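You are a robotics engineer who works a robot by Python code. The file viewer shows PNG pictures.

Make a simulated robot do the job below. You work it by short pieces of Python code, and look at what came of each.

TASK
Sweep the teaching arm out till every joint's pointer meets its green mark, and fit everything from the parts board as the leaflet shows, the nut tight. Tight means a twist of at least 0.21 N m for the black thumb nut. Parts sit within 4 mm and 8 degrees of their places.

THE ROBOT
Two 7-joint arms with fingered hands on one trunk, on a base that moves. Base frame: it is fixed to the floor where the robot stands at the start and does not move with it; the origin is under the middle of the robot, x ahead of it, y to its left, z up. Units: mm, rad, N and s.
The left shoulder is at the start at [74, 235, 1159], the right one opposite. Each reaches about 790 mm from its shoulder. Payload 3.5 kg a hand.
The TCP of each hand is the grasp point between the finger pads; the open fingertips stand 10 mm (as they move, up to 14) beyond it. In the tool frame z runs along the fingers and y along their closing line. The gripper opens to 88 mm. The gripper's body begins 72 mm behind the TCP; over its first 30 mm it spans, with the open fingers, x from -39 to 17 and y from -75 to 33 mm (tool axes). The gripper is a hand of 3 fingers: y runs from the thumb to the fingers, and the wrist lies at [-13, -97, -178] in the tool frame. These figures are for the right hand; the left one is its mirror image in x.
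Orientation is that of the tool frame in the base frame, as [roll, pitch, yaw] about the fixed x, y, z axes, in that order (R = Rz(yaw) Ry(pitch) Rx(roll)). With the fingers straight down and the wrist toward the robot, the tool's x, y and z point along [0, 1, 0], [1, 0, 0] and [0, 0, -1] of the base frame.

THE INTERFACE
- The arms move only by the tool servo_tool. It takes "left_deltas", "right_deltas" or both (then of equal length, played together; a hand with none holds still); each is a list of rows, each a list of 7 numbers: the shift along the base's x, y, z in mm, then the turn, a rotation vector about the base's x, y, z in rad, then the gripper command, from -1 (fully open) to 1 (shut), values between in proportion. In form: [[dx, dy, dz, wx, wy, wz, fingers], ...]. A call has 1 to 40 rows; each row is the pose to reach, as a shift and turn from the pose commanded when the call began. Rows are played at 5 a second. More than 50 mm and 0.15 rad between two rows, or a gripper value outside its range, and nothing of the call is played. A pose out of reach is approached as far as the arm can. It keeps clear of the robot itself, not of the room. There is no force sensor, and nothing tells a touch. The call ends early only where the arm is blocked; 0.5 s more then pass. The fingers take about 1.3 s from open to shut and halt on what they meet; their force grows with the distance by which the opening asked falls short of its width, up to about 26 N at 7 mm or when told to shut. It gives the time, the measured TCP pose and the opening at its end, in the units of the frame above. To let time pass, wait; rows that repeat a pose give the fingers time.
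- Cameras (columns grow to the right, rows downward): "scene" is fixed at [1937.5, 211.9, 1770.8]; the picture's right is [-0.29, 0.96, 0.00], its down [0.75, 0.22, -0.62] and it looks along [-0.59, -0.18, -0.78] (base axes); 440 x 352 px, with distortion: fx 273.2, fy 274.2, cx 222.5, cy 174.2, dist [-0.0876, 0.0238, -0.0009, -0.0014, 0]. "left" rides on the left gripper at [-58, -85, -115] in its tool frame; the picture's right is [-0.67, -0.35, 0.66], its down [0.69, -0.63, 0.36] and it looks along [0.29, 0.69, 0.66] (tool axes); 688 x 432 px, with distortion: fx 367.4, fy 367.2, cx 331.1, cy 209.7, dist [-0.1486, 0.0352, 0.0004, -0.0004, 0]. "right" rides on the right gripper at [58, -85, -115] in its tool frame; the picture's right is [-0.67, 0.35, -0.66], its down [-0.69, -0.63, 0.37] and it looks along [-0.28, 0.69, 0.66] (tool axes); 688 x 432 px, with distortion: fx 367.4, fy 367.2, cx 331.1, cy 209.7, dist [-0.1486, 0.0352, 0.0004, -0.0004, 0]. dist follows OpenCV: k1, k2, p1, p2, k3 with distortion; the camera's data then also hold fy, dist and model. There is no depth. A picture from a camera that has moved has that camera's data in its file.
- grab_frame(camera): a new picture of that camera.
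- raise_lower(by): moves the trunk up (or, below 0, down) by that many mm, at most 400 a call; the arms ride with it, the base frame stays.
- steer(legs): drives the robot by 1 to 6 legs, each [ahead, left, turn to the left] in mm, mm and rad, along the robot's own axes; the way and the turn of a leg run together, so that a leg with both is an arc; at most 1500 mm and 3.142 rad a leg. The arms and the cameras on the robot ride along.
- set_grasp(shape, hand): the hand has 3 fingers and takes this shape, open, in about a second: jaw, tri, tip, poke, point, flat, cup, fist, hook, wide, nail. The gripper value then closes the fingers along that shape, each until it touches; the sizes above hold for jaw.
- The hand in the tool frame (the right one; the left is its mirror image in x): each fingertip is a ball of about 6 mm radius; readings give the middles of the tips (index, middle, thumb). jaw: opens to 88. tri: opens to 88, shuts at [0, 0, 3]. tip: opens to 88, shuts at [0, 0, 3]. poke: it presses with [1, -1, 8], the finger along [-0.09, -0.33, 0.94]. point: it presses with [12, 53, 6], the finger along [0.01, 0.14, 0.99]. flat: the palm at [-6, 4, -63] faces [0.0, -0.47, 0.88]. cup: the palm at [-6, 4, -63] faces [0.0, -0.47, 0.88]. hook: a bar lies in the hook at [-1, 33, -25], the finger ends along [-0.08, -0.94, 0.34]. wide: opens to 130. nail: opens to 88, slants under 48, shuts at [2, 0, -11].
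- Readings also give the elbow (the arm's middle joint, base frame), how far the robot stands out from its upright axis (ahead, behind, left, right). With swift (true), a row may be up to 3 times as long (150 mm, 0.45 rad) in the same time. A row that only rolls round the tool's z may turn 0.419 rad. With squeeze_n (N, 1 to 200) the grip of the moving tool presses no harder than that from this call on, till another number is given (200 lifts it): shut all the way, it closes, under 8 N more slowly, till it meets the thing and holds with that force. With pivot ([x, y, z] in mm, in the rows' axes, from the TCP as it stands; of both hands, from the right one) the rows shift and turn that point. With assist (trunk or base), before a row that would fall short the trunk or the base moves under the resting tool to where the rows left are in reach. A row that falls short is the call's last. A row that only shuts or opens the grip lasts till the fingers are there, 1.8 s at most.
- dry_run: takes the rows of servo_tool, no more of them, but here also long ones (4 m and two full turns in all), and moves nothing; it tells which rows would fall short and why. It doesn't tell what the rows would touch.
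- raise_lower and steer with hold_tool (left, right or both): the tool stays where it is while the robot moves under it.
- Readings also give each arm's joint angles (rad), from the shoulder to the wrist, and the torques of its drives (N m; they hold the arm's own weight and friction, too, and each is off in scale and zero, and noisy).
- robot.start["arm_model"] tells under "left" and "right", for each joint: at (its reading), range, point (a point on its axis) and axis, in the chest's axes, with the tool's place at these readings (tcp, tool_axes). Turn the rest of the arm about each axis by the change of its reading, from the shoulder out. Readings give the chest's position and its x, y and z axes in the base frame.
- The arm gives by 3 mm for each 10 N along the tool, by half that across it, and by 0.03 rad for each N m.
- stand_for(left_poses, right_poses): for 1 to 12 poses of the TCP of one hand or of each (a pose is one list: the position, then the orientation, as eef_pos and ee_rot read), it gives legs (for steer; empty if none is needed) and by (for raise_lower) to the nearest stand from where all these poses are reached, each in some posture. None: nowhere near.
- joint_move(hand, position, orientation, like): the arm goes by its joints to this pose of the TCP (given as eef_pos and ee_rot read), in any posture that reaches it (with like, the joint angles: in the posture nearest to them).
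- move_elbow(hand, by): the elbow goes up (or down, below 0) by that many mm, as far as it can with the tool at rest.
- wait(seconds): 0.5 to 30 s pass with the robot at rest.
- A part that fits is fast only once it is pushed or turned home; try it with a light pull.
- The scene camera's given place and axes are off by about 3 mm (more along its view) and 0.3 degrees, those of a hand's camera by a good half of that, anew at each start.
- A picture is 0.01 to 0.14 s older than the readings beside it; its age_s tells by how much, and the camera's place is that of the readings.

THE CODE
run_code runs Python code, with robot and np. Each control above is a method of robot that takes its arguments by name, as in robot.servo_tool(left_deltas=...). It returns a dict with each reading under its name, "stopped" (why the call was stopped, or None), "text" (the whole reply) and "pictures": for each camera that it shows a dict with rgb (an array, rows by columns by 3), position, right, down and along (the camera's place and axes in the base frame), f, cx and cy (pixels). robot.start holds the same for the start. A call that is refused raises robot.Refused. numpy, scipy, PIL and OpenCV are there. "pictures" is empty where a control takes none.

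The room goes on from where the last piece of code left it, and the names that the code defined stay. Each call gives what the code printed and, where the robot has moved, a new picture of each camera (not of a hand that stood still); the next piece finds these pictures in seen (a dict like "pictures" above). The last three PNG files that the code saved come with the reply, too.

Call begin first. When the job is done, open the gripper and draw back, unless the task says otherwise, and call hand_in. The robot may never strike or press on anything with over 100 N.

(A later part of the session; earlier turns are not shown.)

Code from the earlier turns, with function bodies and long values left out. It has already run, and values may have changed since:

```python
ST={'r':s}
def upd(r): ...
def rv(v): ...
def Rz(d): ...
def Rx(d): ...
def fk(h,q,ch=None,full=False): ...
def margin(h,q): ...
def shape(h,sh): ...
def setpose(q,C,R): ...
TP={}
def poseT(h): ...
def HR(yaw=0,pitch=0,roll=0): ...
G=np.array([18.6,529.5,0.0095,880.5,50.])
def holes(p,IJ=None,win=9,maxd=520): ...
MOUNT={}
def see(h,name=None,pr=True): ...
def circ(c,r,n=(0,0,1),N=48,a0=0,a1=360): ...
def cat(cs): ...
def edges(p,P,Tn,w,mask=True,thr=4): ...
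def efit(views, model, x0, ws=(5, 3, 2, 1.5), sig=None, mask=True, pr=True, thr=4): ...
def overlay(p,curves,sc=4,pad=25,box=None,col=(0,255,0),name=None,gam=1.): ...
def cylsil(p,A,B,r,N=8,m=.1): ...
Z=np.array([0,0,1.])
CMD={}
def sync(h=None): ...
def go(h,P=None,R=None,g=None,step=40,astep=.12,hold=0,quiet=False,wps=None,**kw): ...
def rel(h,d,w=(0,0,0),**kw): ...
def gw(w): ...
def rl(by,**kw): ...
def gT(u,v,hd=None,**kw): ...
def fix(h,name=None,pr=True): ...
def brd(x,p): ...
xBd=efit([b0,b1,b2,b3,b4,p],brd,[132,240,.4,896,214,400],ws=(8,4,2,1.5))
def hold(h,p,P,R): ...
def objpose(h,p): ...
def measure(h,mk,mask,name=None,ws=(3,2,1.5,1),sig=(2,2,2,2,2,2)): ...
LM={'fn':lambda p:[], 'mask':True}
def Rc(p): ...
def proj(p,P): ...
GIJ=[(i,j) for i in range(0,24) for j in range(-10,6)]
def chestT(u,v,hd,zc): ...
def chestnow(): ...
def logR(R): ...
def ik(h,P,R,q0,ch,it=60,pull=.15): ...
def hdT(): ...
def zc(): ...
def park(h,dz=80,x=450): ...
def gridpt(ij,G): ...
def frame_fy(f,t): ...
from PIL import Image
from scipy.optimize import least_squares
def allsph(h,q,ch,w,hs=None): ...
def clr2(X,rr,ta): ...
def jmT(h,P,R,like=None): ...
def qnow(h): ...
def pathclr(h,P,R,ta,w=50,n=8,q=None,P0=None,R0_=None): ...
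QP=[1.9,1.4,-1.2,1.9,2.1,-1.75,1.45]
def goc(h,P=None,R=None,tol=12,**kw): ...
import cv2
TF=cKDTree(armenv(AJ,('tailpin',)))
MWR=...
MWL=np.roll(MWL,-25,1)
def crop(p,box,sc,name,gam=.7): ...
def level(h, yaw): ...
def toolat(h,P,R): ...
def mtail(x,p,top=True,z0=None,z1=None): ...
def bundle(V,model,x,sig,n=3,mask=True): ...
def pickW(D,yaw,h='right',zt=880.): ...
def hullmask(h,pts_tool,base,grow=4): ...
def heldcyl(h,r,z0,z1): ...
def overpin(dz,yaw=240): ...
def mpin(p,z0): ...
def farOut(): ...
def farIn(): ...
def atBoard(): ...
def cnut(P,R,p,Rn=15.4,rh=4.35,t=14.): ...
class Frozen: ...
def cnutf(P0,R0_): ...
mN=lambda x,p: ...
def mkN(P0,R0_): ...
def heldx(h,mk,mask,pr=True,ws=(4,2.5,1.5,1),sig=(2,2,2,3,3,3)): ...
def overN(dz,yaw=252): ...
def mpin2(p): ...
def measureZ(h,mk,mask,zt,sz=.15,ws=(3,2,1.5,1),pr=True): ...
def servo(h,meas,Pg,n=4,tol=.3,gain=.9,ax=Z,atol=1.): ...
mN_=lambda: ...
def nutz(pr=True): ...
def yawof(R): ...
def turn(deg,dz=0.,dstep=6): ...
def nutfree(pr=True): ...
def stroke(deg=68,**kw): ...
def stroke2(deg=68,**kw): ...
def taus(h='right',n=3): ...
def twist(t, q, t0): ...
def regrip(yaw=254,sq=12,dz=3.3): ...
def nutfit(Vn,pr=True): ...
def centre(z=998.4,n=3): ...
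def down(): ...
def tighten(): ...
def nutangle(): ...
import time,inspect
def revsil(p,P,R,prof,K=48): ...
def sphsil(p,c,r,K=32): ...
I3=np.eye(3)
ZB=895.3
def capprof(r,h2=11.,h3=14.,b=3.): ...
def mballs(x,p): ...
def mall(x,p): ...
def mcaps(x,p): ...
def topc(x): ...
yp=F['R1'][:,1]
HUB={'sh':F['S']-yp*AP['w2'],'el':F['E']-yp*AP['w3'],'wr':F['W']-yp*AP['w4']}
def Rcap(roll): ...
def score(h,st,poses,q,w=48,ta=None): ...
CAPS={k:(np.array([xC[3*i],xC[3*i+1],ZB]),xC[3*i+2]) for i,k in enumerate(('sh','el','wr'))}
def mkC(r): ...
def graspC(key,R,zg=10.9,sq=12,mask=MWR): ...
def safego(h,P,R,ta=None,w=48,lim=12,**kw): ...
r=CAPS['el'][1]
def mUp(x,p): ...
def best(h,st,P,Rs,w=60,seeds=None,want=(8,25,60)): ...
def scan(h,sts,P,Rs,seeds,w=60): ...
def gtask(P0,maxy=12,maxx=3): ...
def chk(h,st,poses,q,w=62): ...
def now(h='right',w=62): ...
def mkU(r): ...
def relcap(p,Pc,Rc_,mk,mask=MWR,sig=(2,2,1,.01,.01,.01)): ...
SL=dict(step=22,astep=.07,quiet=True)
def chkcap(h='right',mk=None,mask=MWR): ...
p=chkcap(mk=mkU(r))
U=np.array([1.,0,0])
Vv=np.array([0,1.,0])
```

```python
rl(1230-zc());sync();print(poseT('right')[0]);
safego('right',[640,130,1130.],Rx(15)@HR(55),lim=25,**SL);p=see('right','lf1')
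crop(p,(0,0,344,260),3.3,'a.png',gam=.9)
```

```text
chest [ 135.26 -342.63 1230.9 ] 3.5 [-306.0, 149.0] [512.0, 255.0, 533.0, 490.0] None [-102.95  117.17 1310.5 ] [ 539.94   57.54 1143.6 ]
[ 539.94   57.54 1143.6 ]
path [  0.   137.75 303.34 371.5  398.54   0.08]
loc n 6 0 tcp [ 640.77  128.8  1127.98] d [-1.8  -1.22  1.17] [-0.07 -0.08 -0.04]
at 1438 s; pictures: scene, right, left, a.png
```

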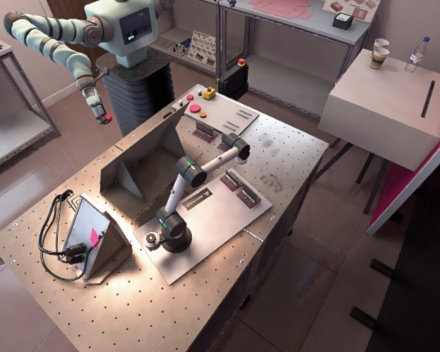

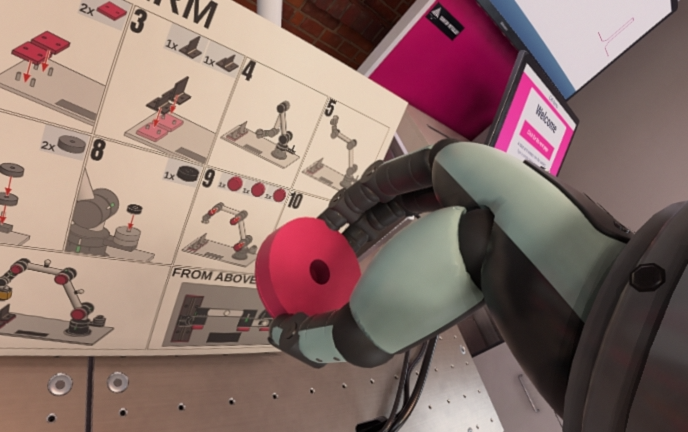

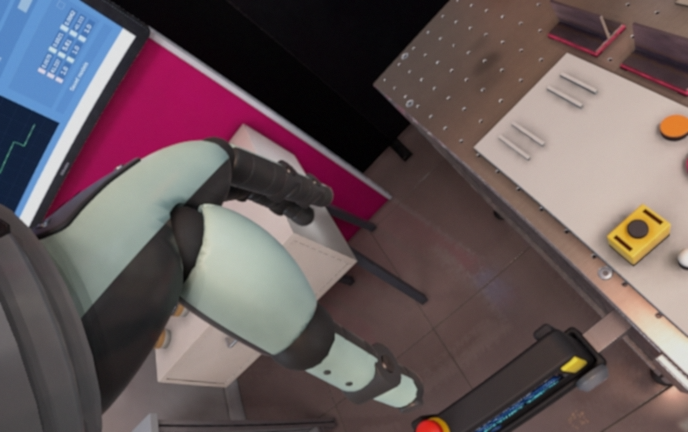

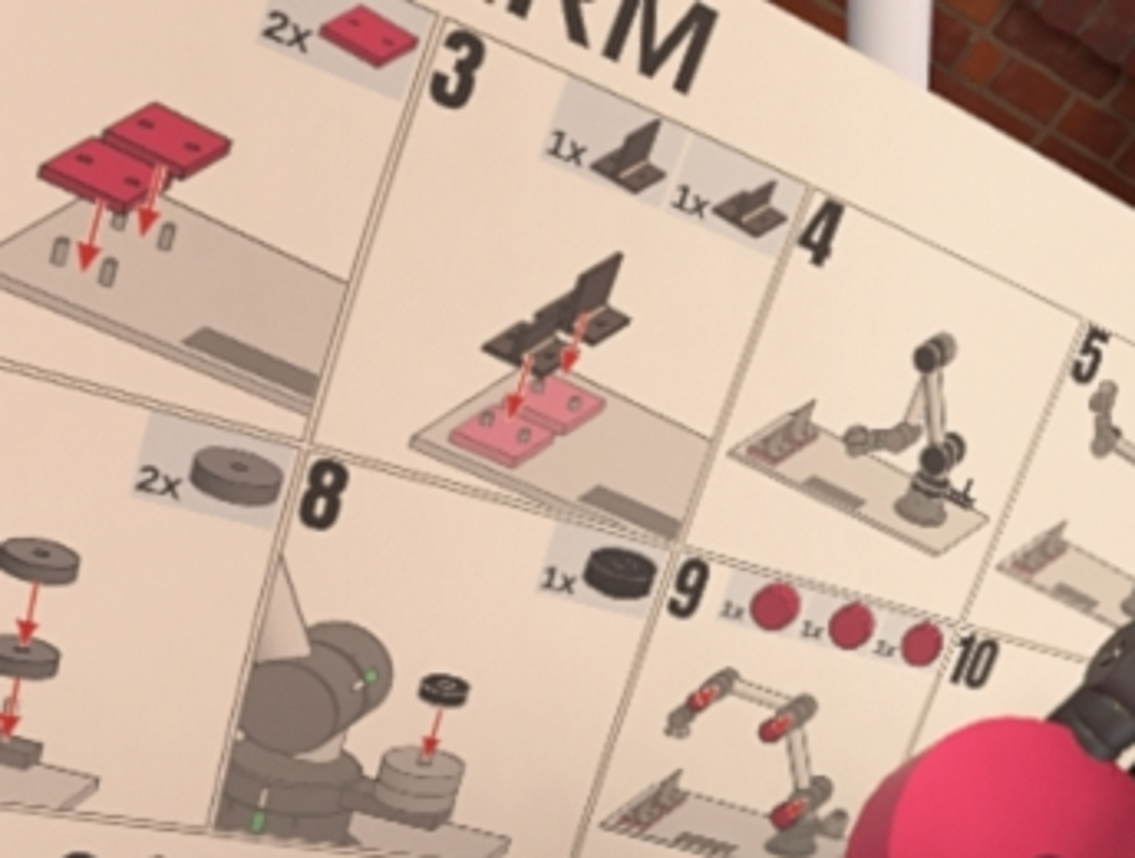

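```python
LM['fn']=lambda p:brd(xBd,p)
HP=np.array([130,250,1040.]);RR=frame_fy(-U,-Z);RL=frame_fy(U,Vv)
safego('right',[330,120,1130.],HR(100),lim=25,**SL)
safego('right',[200,200,1080.],rv(logR(RR@HR(100).T)*.55)@HR(100),lim=25,**SL)
safego('right',HP,RR,lim=25,**SL);p=chkcap(mk=mkU(r));now()
safego('left',HP-U*150+Z*60,rv(logR(RL@HR(90).T)*.6)@HR(90),lim=25,g=gw(70),quiet=True)
safego('left',HP-U*70,RL,lim=25);pl=see('left','ho0');pr=see('right','ho1')
```

```text
path [  0.45 137.22 295.98 374.09 399.45   0.02]
path [202.32  77.05 202.13 344.48 345.95   0.02]
Traceback (most recent call last):
  File "code254", line 4, in <module>
    safego('right',[200,200,1080.],rv(logR(RR@HR(100).T)*.55)@HR(100),lim=25,**SL)
    ~~~~~~^^^^^^^^^^^^^^^^^^^^^^^^^^^^^^^^^^^^^^^^^^^^^^^^^^^^^^^^^^^^^^^^^^^^^^^^
  File "code233", line 3, in safego
    if pc[0]>3 or pc[1:5].min()<lim: raise RuntimeError('path not clear')
                                     ^^^^^^^^^^^^^^^^^^^^^^^^^^^^^^^^^^^^
RuntimeError: path not clear
at 1442 s; pictures: scene, right
```

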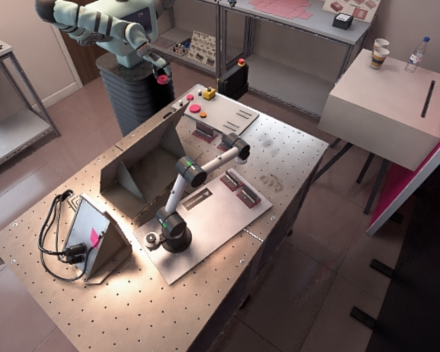

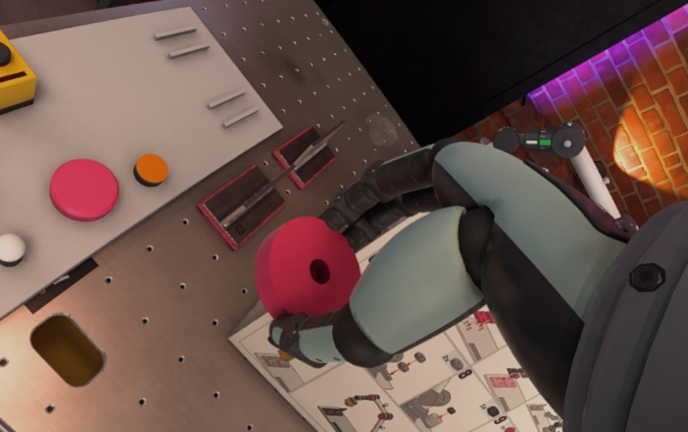

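```python
print(qnow('right'),qnow('left'));ch=chestnow()
for a in(0,45,90):
    t=-(np.cos(np.radians(a))*Z-np.sin(np.radians(a))*Vv)
    for q0 in(QP,qnow('right')):
        q,e=ik('right',HP,frame_fy(-U,t),q0,ch);print(a,q,e*300)
print(ik('right',np.array([330,120,1130.]),HR(100),QP,ch))
print(ik('left',HP,RL,QP,ch))
```

```text
[-0.74  2.51  0.89  2.07  1.69 -0.83  1.36] [ 1.91  1.44 -1.14  1.92  2.21 -1.87  1.54]
0 [ 1.15  0.57 -0.89  1.09  2.31 -1.29  2.38] 0.26871354595797914
0 [-1.13  2.55  1.36  1.41  2.84 -0.72  1.86] 360.2282135592554
45 [ 1.    0.69 -0.95  1.44  1.77 -0.57  1.86] 0.10216734414866821
45 [-1.13  2.55  0.88  1.59  1.42  0.56  2.42] 315.66811706122786
90 [ 1.04  0.71 -1.25  1.4   1.04  0.32  1.58] 0.0008487674438716961
90 [-1.13  2.55  0.77  1.69  1.63  1.35  1.1 ] 387.54904994440795
(array([ 1.4 ,  1.35, -1.05,  2.22,  1.67, -1.52,  1.53]), np.float64(0.00026699128835674024))
(array([ 1.03,  0.74, -1.26,  1.42,  1.04,  0.34,  1.58]), np.float64(3.4359754984661015e-06))
at 1442 s; pictures: none, as the robot has not moved
```

```python
for i in range(3):
    r_=upd(robot.move_elbow(hand='right',by=-70));print(qnow('right'),r_['stopped'],[ (k,r_[k]) for k in r_ if 'elbow' in k and 'right' in k])
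sync();p=chkcap(mk=mkU(r))
```

```text
[-1.12  2.42  1.32  2.06  1.65 -1.08  1.4 ] None [('right_elbow', [1163.4, -656.7, 1372.0])]
[-1.14  2.41  1.36  2.06  1.66 -1.11  1.4 ] None [('right_elbow', [1163.3, -657.8, 1366.8])]
[-1.14  2.41  1.36  2.06  1.66 -1.1   1.4 ] None [('right_elbow', [1164.0, -657.3, 1364.0])]
  held [ 2.41  1.34 -1.98] [-0.01  0.    1.  ] 41.2
at 1444 s; pictures: scene
```

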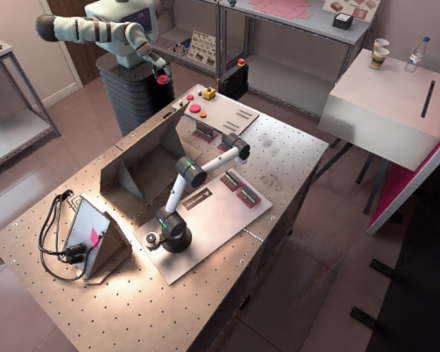

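```python
P1=np.array([300,130,1130.]);q1,e=ik('right',P1,HR(100),QP,chestnow());q0=qnow('right')
for t in np.linspace(0,1,6):
    P,R,X,rr=allsph('right',q0+(q1-q0)*t,chestnow(),50);d1,d2=clr2(X,rr,TF);print(P.round(),round(d1.min()),R[2])
jmT('right',P1,HR(100),q1);print(qnow('right'));p=chkcap(mk=mkU(r))
```

```text
[ 332.  122. 1129.] 146 [ 0.    0.01 -1.  ]
[ 467.  125. 1185.] 164 [-0.1   0.14 -0.99]
[ 539.  108. 1188.] 182 [ 0.02  0.16 -0.99]
[ 515.  116. 1152.] 156 [ 0.16  0.08 -0.98]
[ 413.  136. 1130.] 126 [ 0.19  0.01 -0.98]
[ 300.  130. 1130.] 154 [ 0.  0. -1.]
Traceback (most recent call last):
  File "code257", line 4, in <module>
    jmT('right',P1,HR(100),q1);print(qnow('right'));p=chkcap(mk=mkU(r))
    ~~~^^^^^^^^^^^^^^^^^^^^^^^
  File "code112", line 4, in jmT
    r=jm(h,T(*P),RT@R,like);sync(h);return r
  File "code10", line 7, in jm
    r=upd(robot.joint_move(hand=h,position=[float(x) for x in P],orientation=eul(R),**kw)); show(h,r); return r
          ~~~~~~~~~~~~~~~~^^^^^^^^^^^^^^^^^^^^^^^^^^^^^^^^^^^^^^^^^^^^^^^^^^^^^^^^^^^^^^^
Refused: it found no way there; nothing moved
at 1444 s; pictures: scene
```

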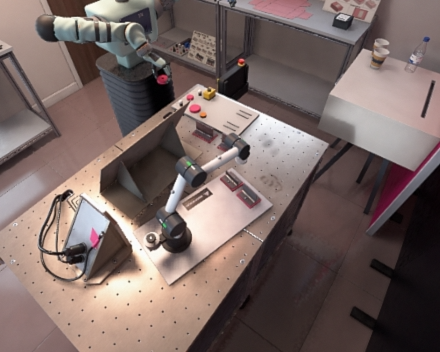

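```python
qm=(q0+q1)/2;Pm,Rm_=fk('right',qm,chestnow(),True)[:2];print(Pm,qm)
jmT('right',Pm,Rm_,qm);print(qnow('right'));p=chkcap(mk=mkU(r))
jmT('right',P1,HR(100),q1);print(qnow('right'));p=chkcap(mk=mkU(r))
```

```text
[ 539.62  107.93 1171.61] [ 0.15  1.83  0.14  2.11  1.66 -1.35  1.5 ]
right t 1446.3 pos [1213.1, -398.8, 1171.3] rot [3.016, -0.096, 2.429] w 41.0 q [0.201, 1.904, 0.042, 2.11, 1.655, -1.248, 1.492] elb [1194.2, -792.6, 1334.7]  
[ 0.2   1.9   0.04  2.11  1.66 -1.25  1.49]
  held [ 2.27  1.37 -2.11] [-0.01  0.    1.  ] 41.0
right t 1448.5 pos [995.2, -294.8, 1130.2] rot [-3.141, 0.0, 2.961] w 40.2 q [1.449, 1.236, -1.077, 2.162, 1.669, -1.592, 1.6] elb [1192.1, -596.9, 1286.5]  
[ 1.45  1.24 -1.08  2.16  1.67 -1.59  1.6 ]
  held [ 2.46  0.95 -2.53] [-0.06 -0.01  1.  ] 40.2
at 1448 s; pictures: scene, right
```

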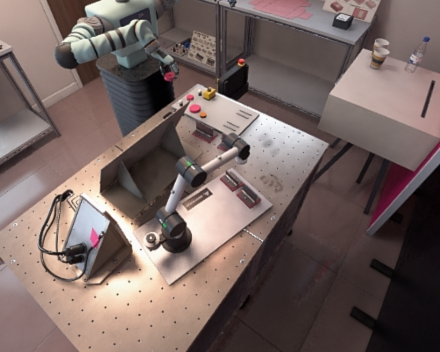

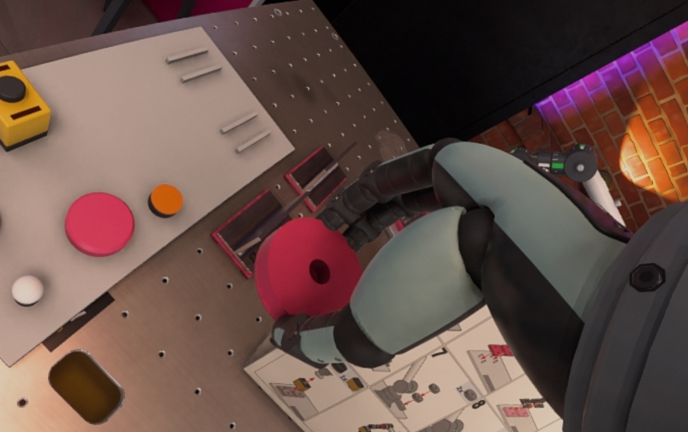

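```python
print(ST['r']['right_fingertips'])
HP=np.array([130,260,1020.])
safego('left',HP-U*170+Z*80,rv(logR(RL@HR(90).T)*.6)@HR(90),lim=25,g=gw(70),quiet=True)
safego('left',HP-U*75,RL,lim=25,quiet=True)
safego('right',[190,230,1060.],rv(logR(RR@HR(100).T)*.55)@HR(100),lim=25,**SL)
safego('right',HP,RR,lim=25,**SL);p=chkcap(mk=mkU(r));now()
pl=see('left','ho0');pr=see('right','ho1');print(ST['r']['right_fingertips'])
```

```text
[[8.3, 26.7, 3.3], [-6.9, 25.7, 2.6], [-1.5, -26.7, 1.5]]
path [  0.   197.87 315.57 556.22 611.58   0.58]
path [  0.    98.75 131.13 487.58 547.02   0.53]
path [  0.    98.36 112.37 377.44 359.38   0.44]
path [  0.    49.93  49.87 379.33 314.83   0.4 ]
  held [ 3.23  0.85 -2.38] [-0.06 -0.    1.  ] 39.7
  clear: hand-env 52 arm-env 52 fing-arm 399 rest-arm 316 [ 1.22  0.55 -1.05  0.98  2.45 -1.22  2.24] zc 1229.0
loc n 0 11 tcp [  53.19  259.25 1019.66] d [0.28 0.06 0.66] [ 0.01 -0.05  0.  ]
loc n 2 52 tcp [ 127.93  259.85 1019.6 ] d [-0.81 -0.06 -0.07] [-0.02  0.01 -0.06]
[[6.8, 26.5, 4.2], [-8.2, 26.1, 3.0], [-0.9, -26.8, 1.5]]
at 1460 s; pictures: scene, right, left
```

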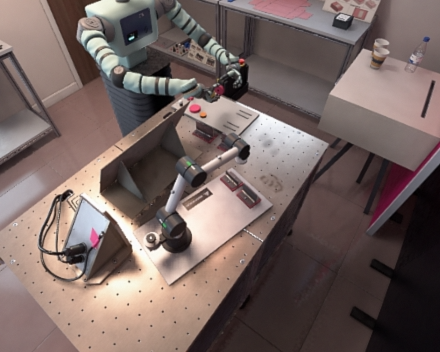

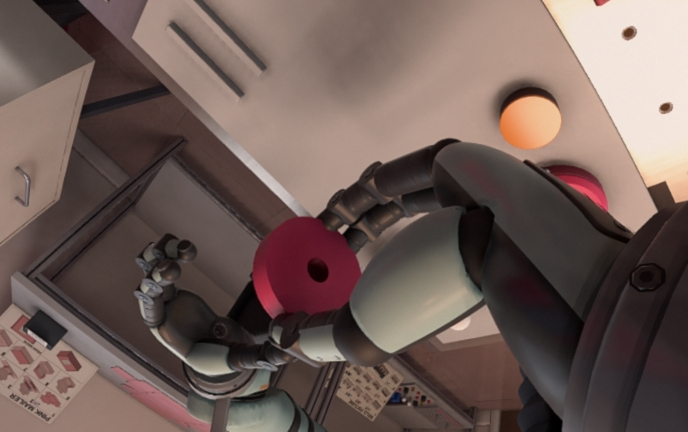

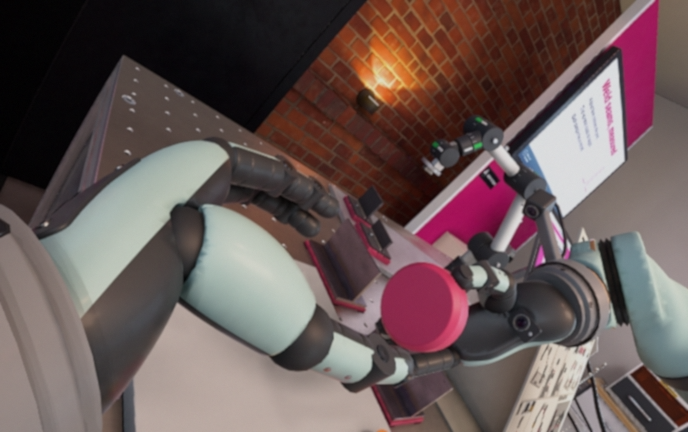

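```python
LM['fn']=lambda p:[]
Pc,Rc_=objpose('right',pr);print('by right',Pc,Rc_[:,2])
def lcap(pl,Pc,Rc_,sig=(2,2,2,1,1,1)): return relcap(pl,Pc,Rc_,mkC(r),mask=MWL,sig=sig)
Pl,Rl_=lcap(pl,Pc,Rc_);CMD['left']=pl['ttrue']
n=Rc_[:,2];RLg=frame_fy(-n,Vv)
goc('left',Pl+n*(6.5+3.7+14),RLg,step=15,quiet=True);pl=fix('left',pr=False);Pl,Rl_=lcap(pl,Pl,Rc_)
overlay(pl,mkC(r)(0,0)(Pl,Rl_,pl),4,box=(280,190,480,390),name='a.png',gam=.6)
pr=chkcap(mk=mkU(r));print(objpose('right',pr)[0])
```

```text
by right [ 130.32  263.08 1018.75] [-1.   -0.06  0.  ]
fit [-0.84 -2.73 -1.13  0.1  -0.72  0.94] n 77 med 0.10 in 0.87
cap [ 129.48  260.34 1017.62] in tool [ 2.07  1.29 76.28]  tips r [45.02 45.21 36.77] z [70.17 70.05 77.74]
fit [ 0.61  2.31  0.95  0.08 -0.05  1.03] n 69 med 0.15 in 0.91
cap [ 130.09  262.65 1018.57] in tool [-0.53  0.11 24.17]  tips r [40.33 41.63 41.09] z [20.82 20.59 23.15]
  held [ 3.16  0.96 -2.21] [-0.06 -0.    1.  ] 39.7
[ 130.94  263.72 1019.02]
at 1462 s; pictures: scene, right, left, a.png
```

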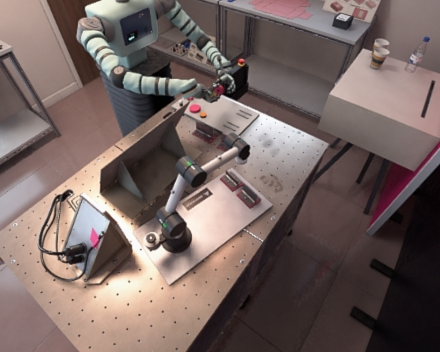

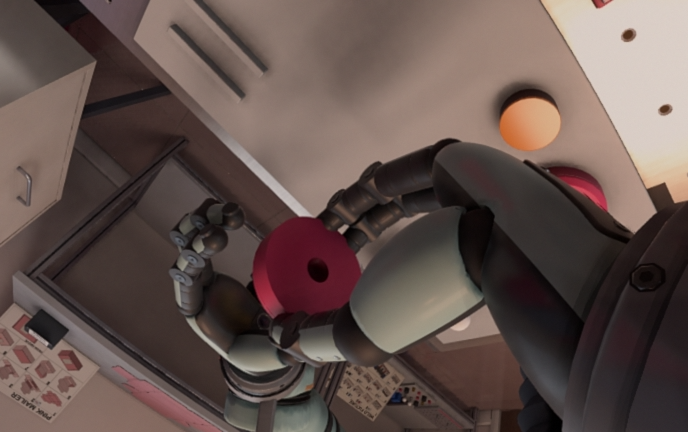

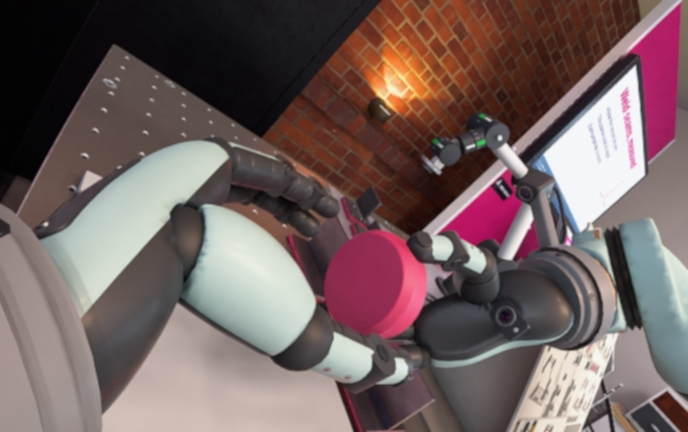

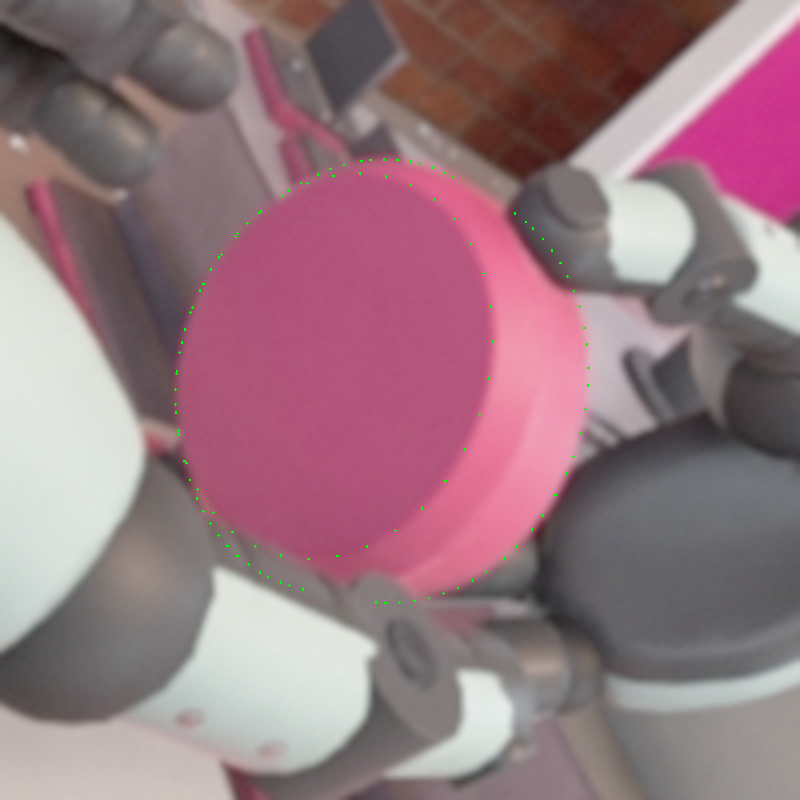

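```python
goc('left',Pl+n*(6.2+3.5),RLg,step=6,g=gw(62),hold=1);pl=fix('left',pr=False);Pl,Rl_=lcap(pl,Pl,Rc_);pr=chkcap(mk=mkU(r))
```

```text
l t 1462.7 [ 120.37  260.56 1018.1 ] err [-0.03 -1.53 -0.48] [-0.1 -0.1  0.1] w 62.1 q [ 0.67  0.46 -0.61  1.34  2.23 -0.3   0.21]
fit [ 0.72 -1.21 -0.62 -0.05 -0.19  1.3 ] n 58 med 0.13 in 0.93
cap [ 130.81  261.44 1017.96] in tool [ 0.28  0.07 10.32]  tips r [37.1  37.34 37.22] z [6.15 6.04 8.2 ]
  held [ 3.16  0.94 -2.2 ] [-0.06 -0.    1.  ] 39.7
at 1463 s; pictures: scene, right, left
```

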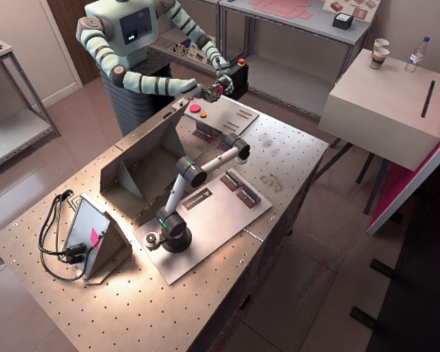

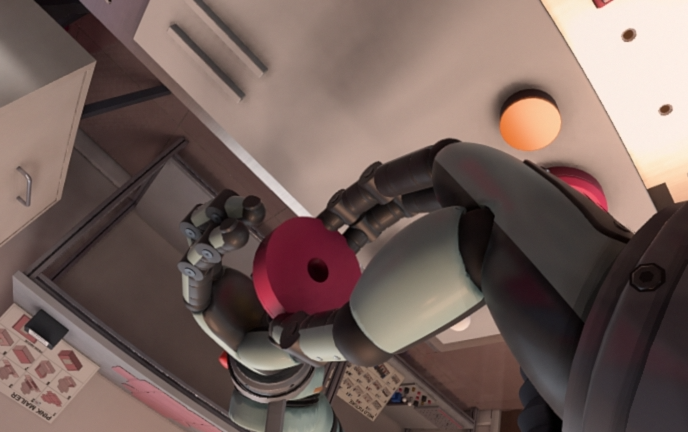

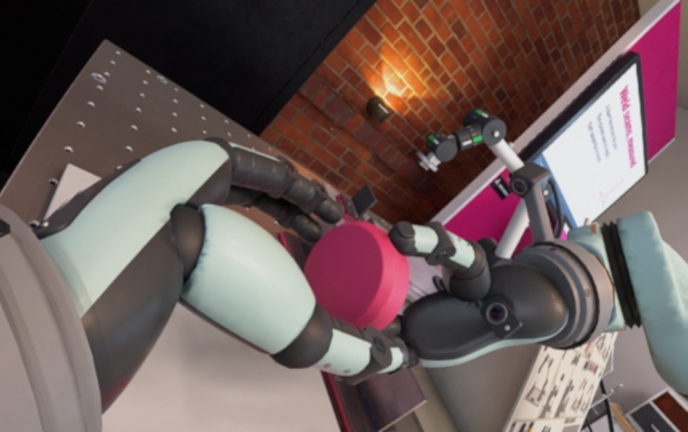

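```python
rel('left',-n*.8,quiet=True)
go('left',g=1,squeeze_n=6,hold=2);pl=fix('left',pr=False);Pl,Rl_=lcap(pl,Pl,Rc_,sig=(2,2,2,2,2,2));print(pl['tips']);pr=chkcap(mk=mkU(r))
```

```text
l t 1464.9 [ 120.4   262.49 1019.  ] err [-0.92  1.71  0.8 ] [-0.1  0.1 -0.1] w 42.0 q [ 0.67  0.46 -0.61  1.33  2.23 -0.31  0.21]
fit [-0.84  0.72  0.35 -0.25 -0.31  1.68] n 55 med 0.15 in 0.93
cap [ 129.97  262.16 1018.3 ] in tool [ 0.31 -1.1   9.35]  tips r [29.4  29.28 27.78] z [4.16 5.29 8.61]
[[-6.8, 27.3, 4.4], [7.6, 27.1, 3.3], [-0.2, -29.1, 1.5]]
  held [ 3.04  0.72 -2.34] [-0.06 -0.    1.  ] 39.3
at 1465 s; pictures: scene, left
```

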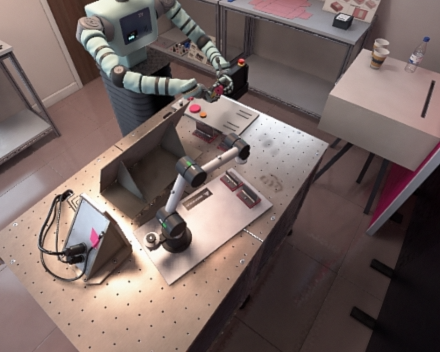

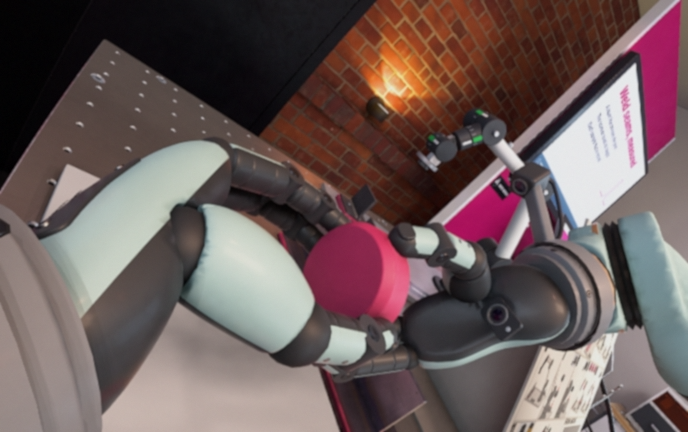

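```python
go('right',g=gw(66),hold=1,quiet=True);pl=fix('left',pr=False);Pl,Rl_=lcap(pl,Pl,Rc_,sig=(2,2,2,2,2,2));hold('left',pl,Pl,Rl_)
rel('right',U*50,step=15,quiet=True);chkcap('left',mkC(r),MWL)
safego('right',[250,200,1090.],rv(logR(RR@HR(100).T)*.55)@HR(100),lim=25,quiet=True);safego('right',[330,100,1150.],HR(100),lim=25,quiet=True)
safego('left',[130,250,980.],HR(70),lim=25,**SL);pl=chkcap('left',mkC(r),MWL)
```

```text
fit [-0.25 -0.54  0.14 -0.1  -1.08  1.34] n 59 med 0.11 in 0.95
cap [ 129.72  261.62 1018.44] in tool [ 0.06 -1.49  9.13]  tips r [28.82 28.68 27.41] z [4.54 5.96 7.69]
  held [-0.03 -1.48  9.13] [ 0.02 -0.02 -1.  ] 41.6
path [  0.    25.14  24.91 371.35 298.43   0.39]
Traceback (most recent call last):
  File "code263", line 3, in <module>
    safego('right',[250,200,1090.],rv(logR(RR@HR(100).T)*.55)@HR(100),lim=25,quiet=True);safego('right',[330,100,1150.],HR(100),lim=25,quiet=True)
    ~~~~~~^^^^^^^^^^^^^^^^^^^^^^^^^^^^^^^^^^^^^^^^^^^^^^^^^^^^^^^^^^^^^^^^^^^^^^^^^^^^^^
  File "code233", line 3, in safego
    if pc[0]>3 or pc[1:5].min()<lim: raise RuntimeError('path not clear')
                                     ^^^^^^^^^^^^^^^^^^^^^^^^^^^^^^^^^^^^
RuntimeError: path not clear
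at 1468 s; pictures: scene, right
```

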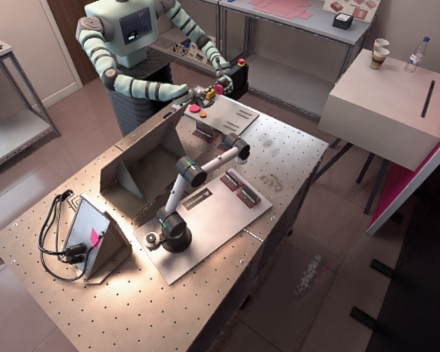

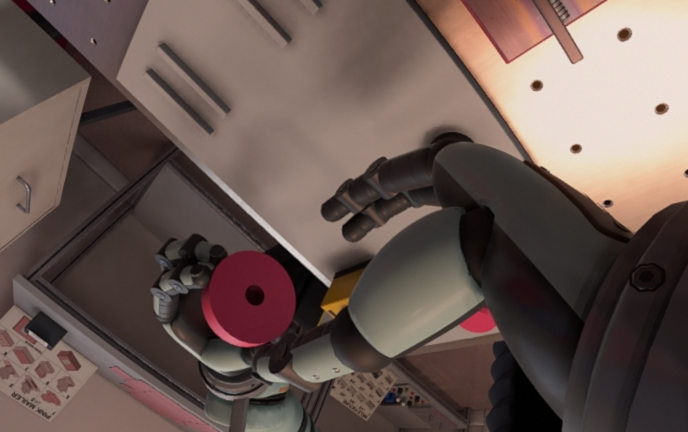

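```python
safego('right',[190,170,1060.],rv(logR(RR@HR(100).T)*.7)@HR(100),lim=20,quiet=True);safego('right',[330,80,1150.],HR(100),lim=25,quiet=True)
safego('left',[130,245,980.],HR(70),lim=25,**SL);LM['fn']=lambda p:brd(xBd,p);pl=chkcap('left',mkC(r),MWL);print(pl['ttrue'][0],pl['tips'])
```

```text
path [  0.    28.39  28.17 379.06 303.6    0.4 ]
path [  0.   119.17 153.56 432.53 408.35   0.16]
path [107.18  53.33 104.59 420.67 428.26   0.02]
Traceback (most recent call last):
  File "code264", line 2, in <module>
    safego('left',[130,245,980.],HR(70),lim=25,**SL);LM['fn']=lambda p:brd(xBd,p);pl=chkcap('left',mkC(r),MWL);print(pl['ttrue'][0],pl['tips'])
    ~~~~~~^^^^^^^^^^^^^^^^^^^^^^^^^^^^^^^^^^^^^^^^^^
  File "code233", line 3, in safego
    if pc[0]>3 or pc[1:5].min()<lim: raise RuntimeError('path not clear')
                                     ^^^^^^^^^^^^^^^^^^^^^^^^^^^^^^^^^^^^
RuntimeError: path not clear
at 1473 s; pictures: scene, right
```

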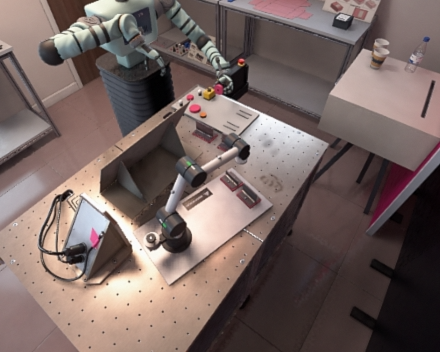

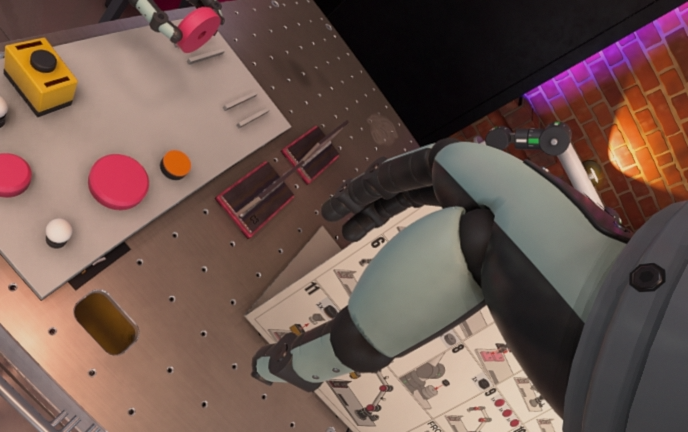

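```python
print(qnow('left'),qnow('right'))
for y in(70,40,10,100):
    for P in([130,245,1000.],[130,180,1050.]):
        print(y,P,*pathclr('left',np.array(P),HR(y),TF,48,n=16))
rows=None
```

```text
[ 0.68  0.45 -0.6   1.33  2.23 -0.31  0.21] [ 1.4   1.41 -0.96  2.35  1.77 -1.63  1.64]
70 [130, 245, 1000.0] [ 95.24  71.01  93.91 417.75 427.08   0.02] [ 2.28  0.15 -2.55  1.46  2.69 -0.03  0.51]
70 [130, 180, 1050.0] [ 88.21  89.75  96.66 441.05 482.56   0.02] [ 2.54  0.17 -2.55  1.78  2.84  0.07  0.39]
40 [130, 245, 1000.0] [  0.    85.01  92.54 430.57 435.7    0.66] [ 1.43  0.63 -1.32  1.34  1.65 -0.95  0.43]
40 [130, 180, 1050.0] [  0.    87.98  95.12 440.53 482.42   0.67] [ 1.61  0.8  -1.47  1.71  1.62 -0.92  0.74]
10 [130, 245, 1000.0] [  0.    82.75  90.36 429.89 433.56   0.6 ] [ 1.28  0.45 -0.91  1.04  1.97 -1.37 -0.33]
10 [130, 180, 1050.0] [  0.    85.58  93.03 440.07 473.89   0.63] [ 1.3   0.65 -0.98  1.48  1.97 -1.34 -0.03]
100 [130, 245, 1000.0] [177.27  73.47  94.8  421.23 445.76   0.02] [ 2.21  0.15 -2.51  1.37  1.93 -0.61  1.93]
100 [130, 180, 1050.0] [147.18  90.91  97.48 441.63 486.44   0.02] [ 2.5   0.14 -2.55  1.69  1.94 -0.5   2.05]
at 1473 s; pictures: none, as the robot has not moved
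```

```python
safego('left',[120,245,1000.],HR(30),lim=25,**SL);LM['fn']=lambda p:brd(xBd,p);pl=chkcap('left',mkC(r),MWL);CMD['left']=pl['ttrue']
Rl2=level('left',30);P,R=toolat('left',[120,245,ZB+12],Rl2);goc('left',P,R,**SL);pl,Pl,Rl_=measure('left',mkC(r),MWL);print(pl['tips'])
```

```text
path [  0.    93.42 103.7  436.61 441.35   0.66]
  held [ 0.08 -0.87  9.59] [ 0.06 -0.04 -1.  ] 41.1
loc n 1 41 tcp [121.82 244.83 915.85] d [ 0.12 -0.16 -0.51] [-0.06 -0.02  0.02]
fit [-0.25 -0.51  0.56 -0.46 -0.17 -0.08] n 59 med 0.12 in 0.95
obj [120.13 244.32 906.89] [   0.3    -0.04 -154.48] in hand [-0.2  -1.36  9.02]
[[-6.4, 26.0, 4.1], [7.5, 26.1, 2.7], [0.2, -29.0, 3.5]]
at 1480 s; pictures: scene, left
```

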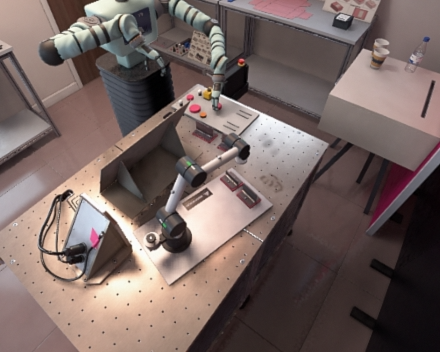

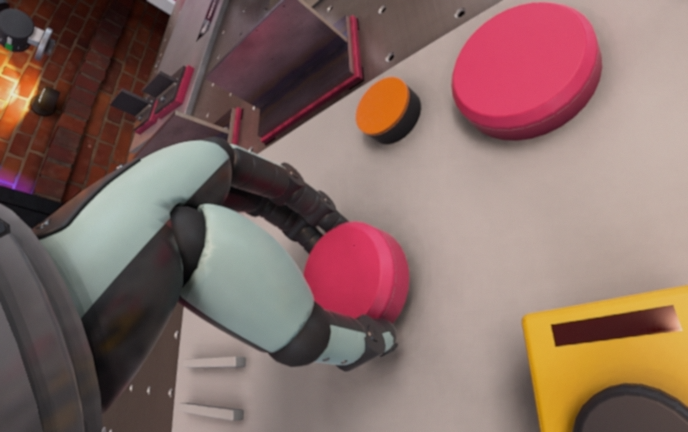

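```python
rel('left',(0,0,-11.6),step=3,hold=1);pl=see('left')
go('left',g=gw(64),hold=1,quiet=True);rel('left',(0,0,60),step=15,quiet=True);pl=fix('left','c6')
x=efit([pl],lambda x,p:mkC(r)(0,0)(np.r_[x,ZB],I3,p),[120,244.3],ws=(6,4,2,1.5,1),sig=[3,3],mask=MWL);CAPS['el']=(np.r_[x,ZB],r)
safego('left',[-60,150,1200.],HR(70),lim=25,quiet=True);park('left')
```

```text
l t 1481.6 [122.17 244.04 906.4 ] err [ 0.74 -1.    1.18] [ 0.3  0.  -0.3] w 41.9 q [ 1.19  0.48 -1.15  1.15  1.56 -0.98  0.03]
loc n 0 37 tcp [122.65 245.35 905.37] d [ 0.17 -0.12 -0.06] [-0.06 -0.01  0.03]
loc n 4 44 tcp [121.15 243.91 966.29] d [-0.29  0.83  0.26] [-0.03 -0.02  0.05]
fit [119.88 244.94] n 85 med 0.12 in 0.94
path [  0.    88.23 230.87 460.71 464.69   0.51]
l t 1488.3 [-105.02  111.27 1314.9 ] err [ 1.37 -3.77  4.4 ] [ 0.1 -0.1 -0.4] w 64.7 q [ 1.92  1.46 -1.13  1.93  2.23 -1.87  1.53]
at 1488 s; pictures: scene, left
```

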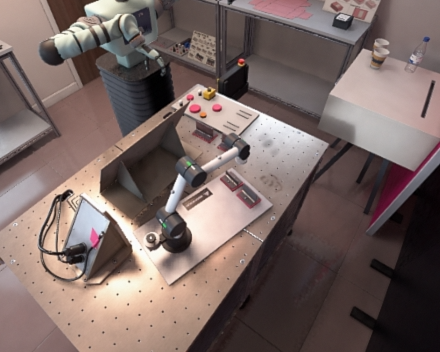

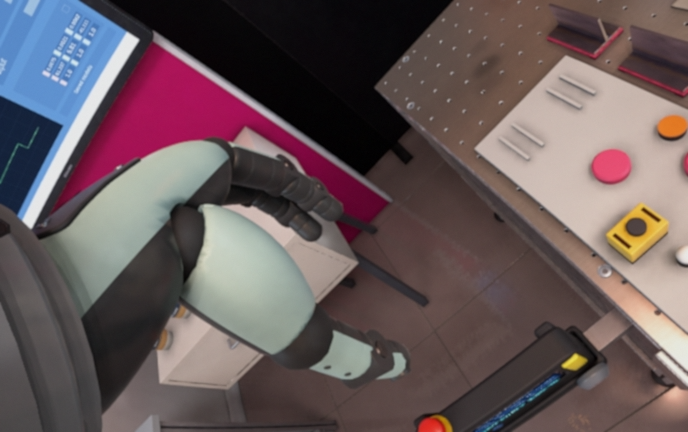

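```python
V=[TP[k] for k in('h0','h1','h2','h3')]
def Rax(ax):
    ax=np.array(ax,float);ax/=np.linalg.norm(ax);e=np.cross(ax,Z if abs(ax[2])<.9 else U);e/=np.linalg.norm(e);return np.stack([e,np.cross(ax,e),ax],1)
def hubcurves(p,C,ax,rh,L,rp=4.5,lp=8.,ch=1.5,pin=True,cb=1.):
    R=Rax(ax);o=[revsil(p,C,R,[(rh-cb,0),(rh,-cb),(rh,-L+cb),(rh-cb,-L)],64)]+cylsil(p,C-ax*3,C-ax*(L-3),rh,8)
    if pin: o.append(revsil(p,C,R,[(rp,0),(rp,lp-ch),(rp-ch,lp)],32))
    return o
def mEl(x,p): return hubcurves(p,x[:3],-Rz(x[3])@yp,x[4],x[5],x[6],x[7],x[8],cb=x[9])
x0=np.r_[HUB['el']+[1,2,-2],0,26.55,75,4.5,8,1.5,1]
MH=cv2.dilate(hullmask('right',np.vstack([circ([0,-4,z],27,N=24)[0] for z in(-2,13)]),MWR),np.ones((3,3),np.uint8))
xE=efit(V,mEl,x0,ws=(7,4,2.5,1.5,1),sig=[4,4,4,2,1,3,.5,1,.5,.5],mask=MH)
ims=[overlay(p,mEl(xE,p),5,pad=8,gam=.6) for p in V]
def sheet(ims,name,nc=2):
    w=max(i.width for i in ims);h=max(i.height for i in ims);S=Image.new('RGB',(w*nc,h*((len(ims)+nc-1)//nc)))
    for k,i in enumerate(ims): S.paste(i,((k%nc)*w,(k//nc)*h))
    S.save(name)
sheet(ims,'a.png')
```

```text
fit [ 661.37  541.15 1181.81    0.58   27.91   73.37    4.63    8.26    1.43    1.32] n 315 med 0.32 in 0.69
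at 1488 s; pictures: a.png
```

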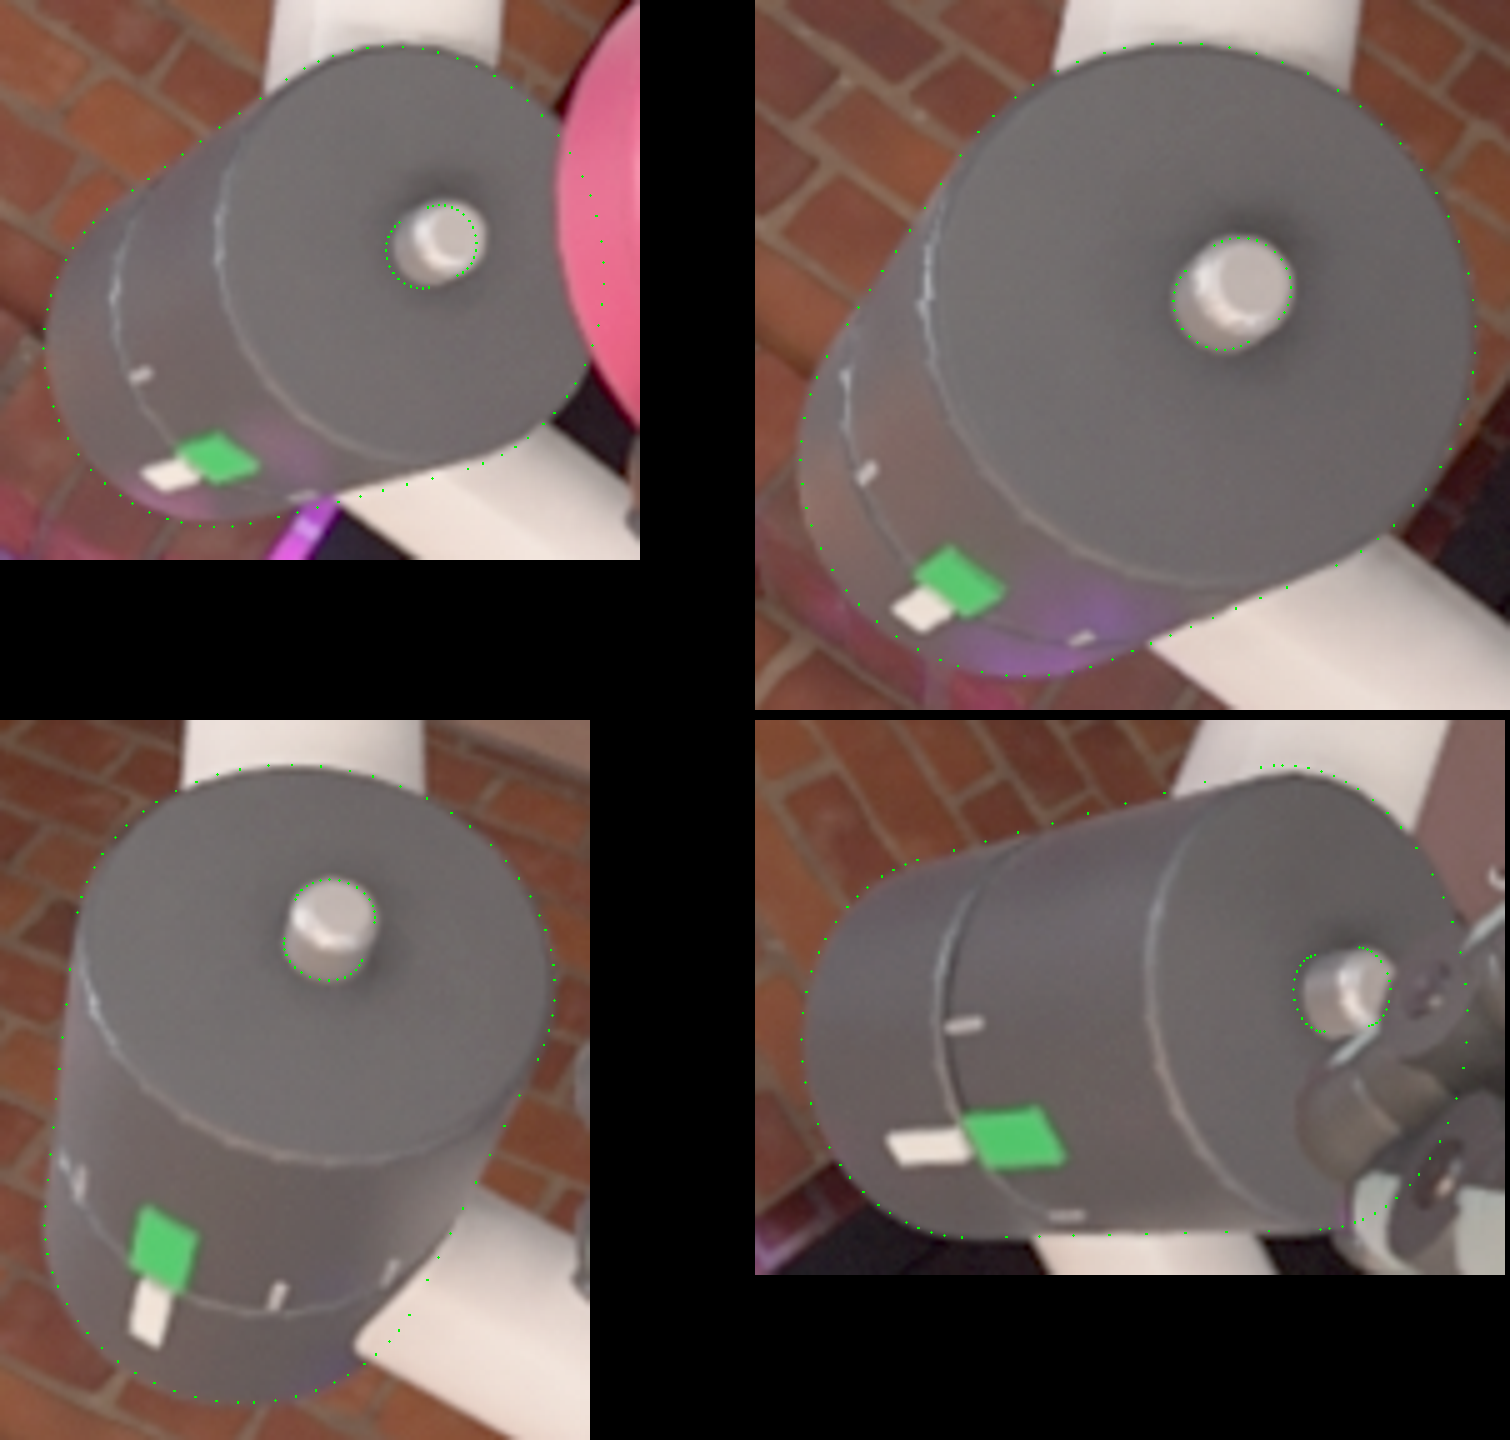

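```python
def jointfit(V,model,x0,sig,ws=(4,2.5,1.5,1),mask=True,sp=.55,sr=.0013,pr=True):
    # joint bundle: model parameters + a pose change per view (tied to the arm's readings and the table holes)
    for p in V:
        if 'raw' not in p: p['raw']=(p['position'].copy(),Rc(p).copy())
    H=[holes(p,GIJ) for p in V];n=len(x0);x=np.r_[x0,np.zeros(6*len(V))];xp_=np.array(x0,float)
    cam=lambda k,x:setpose(dict(V[k]),V[k]['raw'][0]+x[n+6*k:n+6*k+3],rv(x[n+6*k+3:n+6*k+6])@V[k]['raw'][1])
    for w in ws:
        D=[]
        for k,p in enumerate(V):
            q=cam(k,x);P,Tn=cat(model(x[:n],q));D.append(edges(q,P,Tn,w,mask(p) if callable(mask) else mask,4));p['sm']=q['sm']
        def fk_(k,x,raw=False):
            q=cam(k,x);t,nn,ok=D[k];P,_=cat(model(x[:n],q));r=((np.atleast_2d(proj(q,P))-t)*nn).sum(1)[ok]/.4
            if raw: return r*.4
            s_=max(w/3,.3)/.4;y=x[n+6*k:n+6*k+6];o=[np.sign(r)*s_*np.sqrt(np.log1p((r/s_)**2)),(y[:3]+np.cross(y[3:],V[k]['tool'][0]-V[k]['raw'][0]))/sp,y[3:]/sr]
            if len(H[k][0]): r=(np.atleast_2d(proj(q,gridpt(H[k][0],G)))-H[k][1]).ravel()/.2;o.append(np.sign(r)*2*np.sqrt(np.log1p((r/2)**2)))
            return np.concatenate(o)
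        ff=lambda x:np.concatenate([fk_(k,x) for k in range(len(V))]+[(x[:n]-xp_)/np.array(sig)])
        x=least_squares(ff,x,x_scale=np.r_[sig,[1,1,1,.003,.003,.003]*len(V)],max_nfev=8).x
    e=np.concatenate([fk_(k,x,True) for k in range(len(V))])
    for k,p in enumerate(V):
        q=cam(k,x);setpose(p,q['position'],Rc(q));t,Rm=MOUNT[p['h']];R=Rc(p)@Rm.T;p['ttrue']=(p['position']-R@t,R)
    if pr: print('jfit',x[:n],'n',len(e),'med %.2f in %.2f'%(np.median(abs(e)),(abs(e)<.6).mean()));print(x[n:].reshape(-1,6)[:,:3])
    return x[:n]
def mHubs(x,p):
    ax=-Rz(x[3])@yp;pn=dict(rp=x[6],lp=x[7],ch=x[8],cb=x[9])
    return hubcurves(p,x[:3],ax,x[4],x[5],**pn)+hubcurves(p,x[10:13],ax,x[13],x[14],**pn)+hubcurves(p,x[15:18],ax,x[18],x[19],**pn)
x0=np.r_[xE,HUB['sh']+[0,0,0],31.2,81,HUB['wr']+[0,0,-1],22.5,68]
t0=time.time()
xH=jointfit(V,mHubs,x0,[2,2,2,2,1,3,.3,1,.3,.3]+[3,3,3,1,3]*2,ws=(5,3,2,1.2),mask=MH);print(time.time()-t0)
sheet([overlay(p,mHubs(xH,p),2.5,box=(80,0,520,432),gam=.6) for p in V[1:3]],'a.png')
sheet([overlay(p,mEl(xH,p),5,pad=8,gam=.6) for p in V],'b.png')
```

```text
jfit [ 660.88  540.12 1181.66    0.34   27.67   75.32    4.6     7.92    1.38    1.35  753.99  518.23 1018.59   31.62   81.91  498.98  589.19 1181.86   22.5    68.  ] n 720 med 0.15 in 0.93
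[[-0.25 -0.22  0.53]
 [-0.31  0.35 -0.58]
 [-0.05 -0.21 -0.83]
 [ 0.34 -0.57 -0.16]]
23.391551733016968
at 1488 s; pictures: b.png
```

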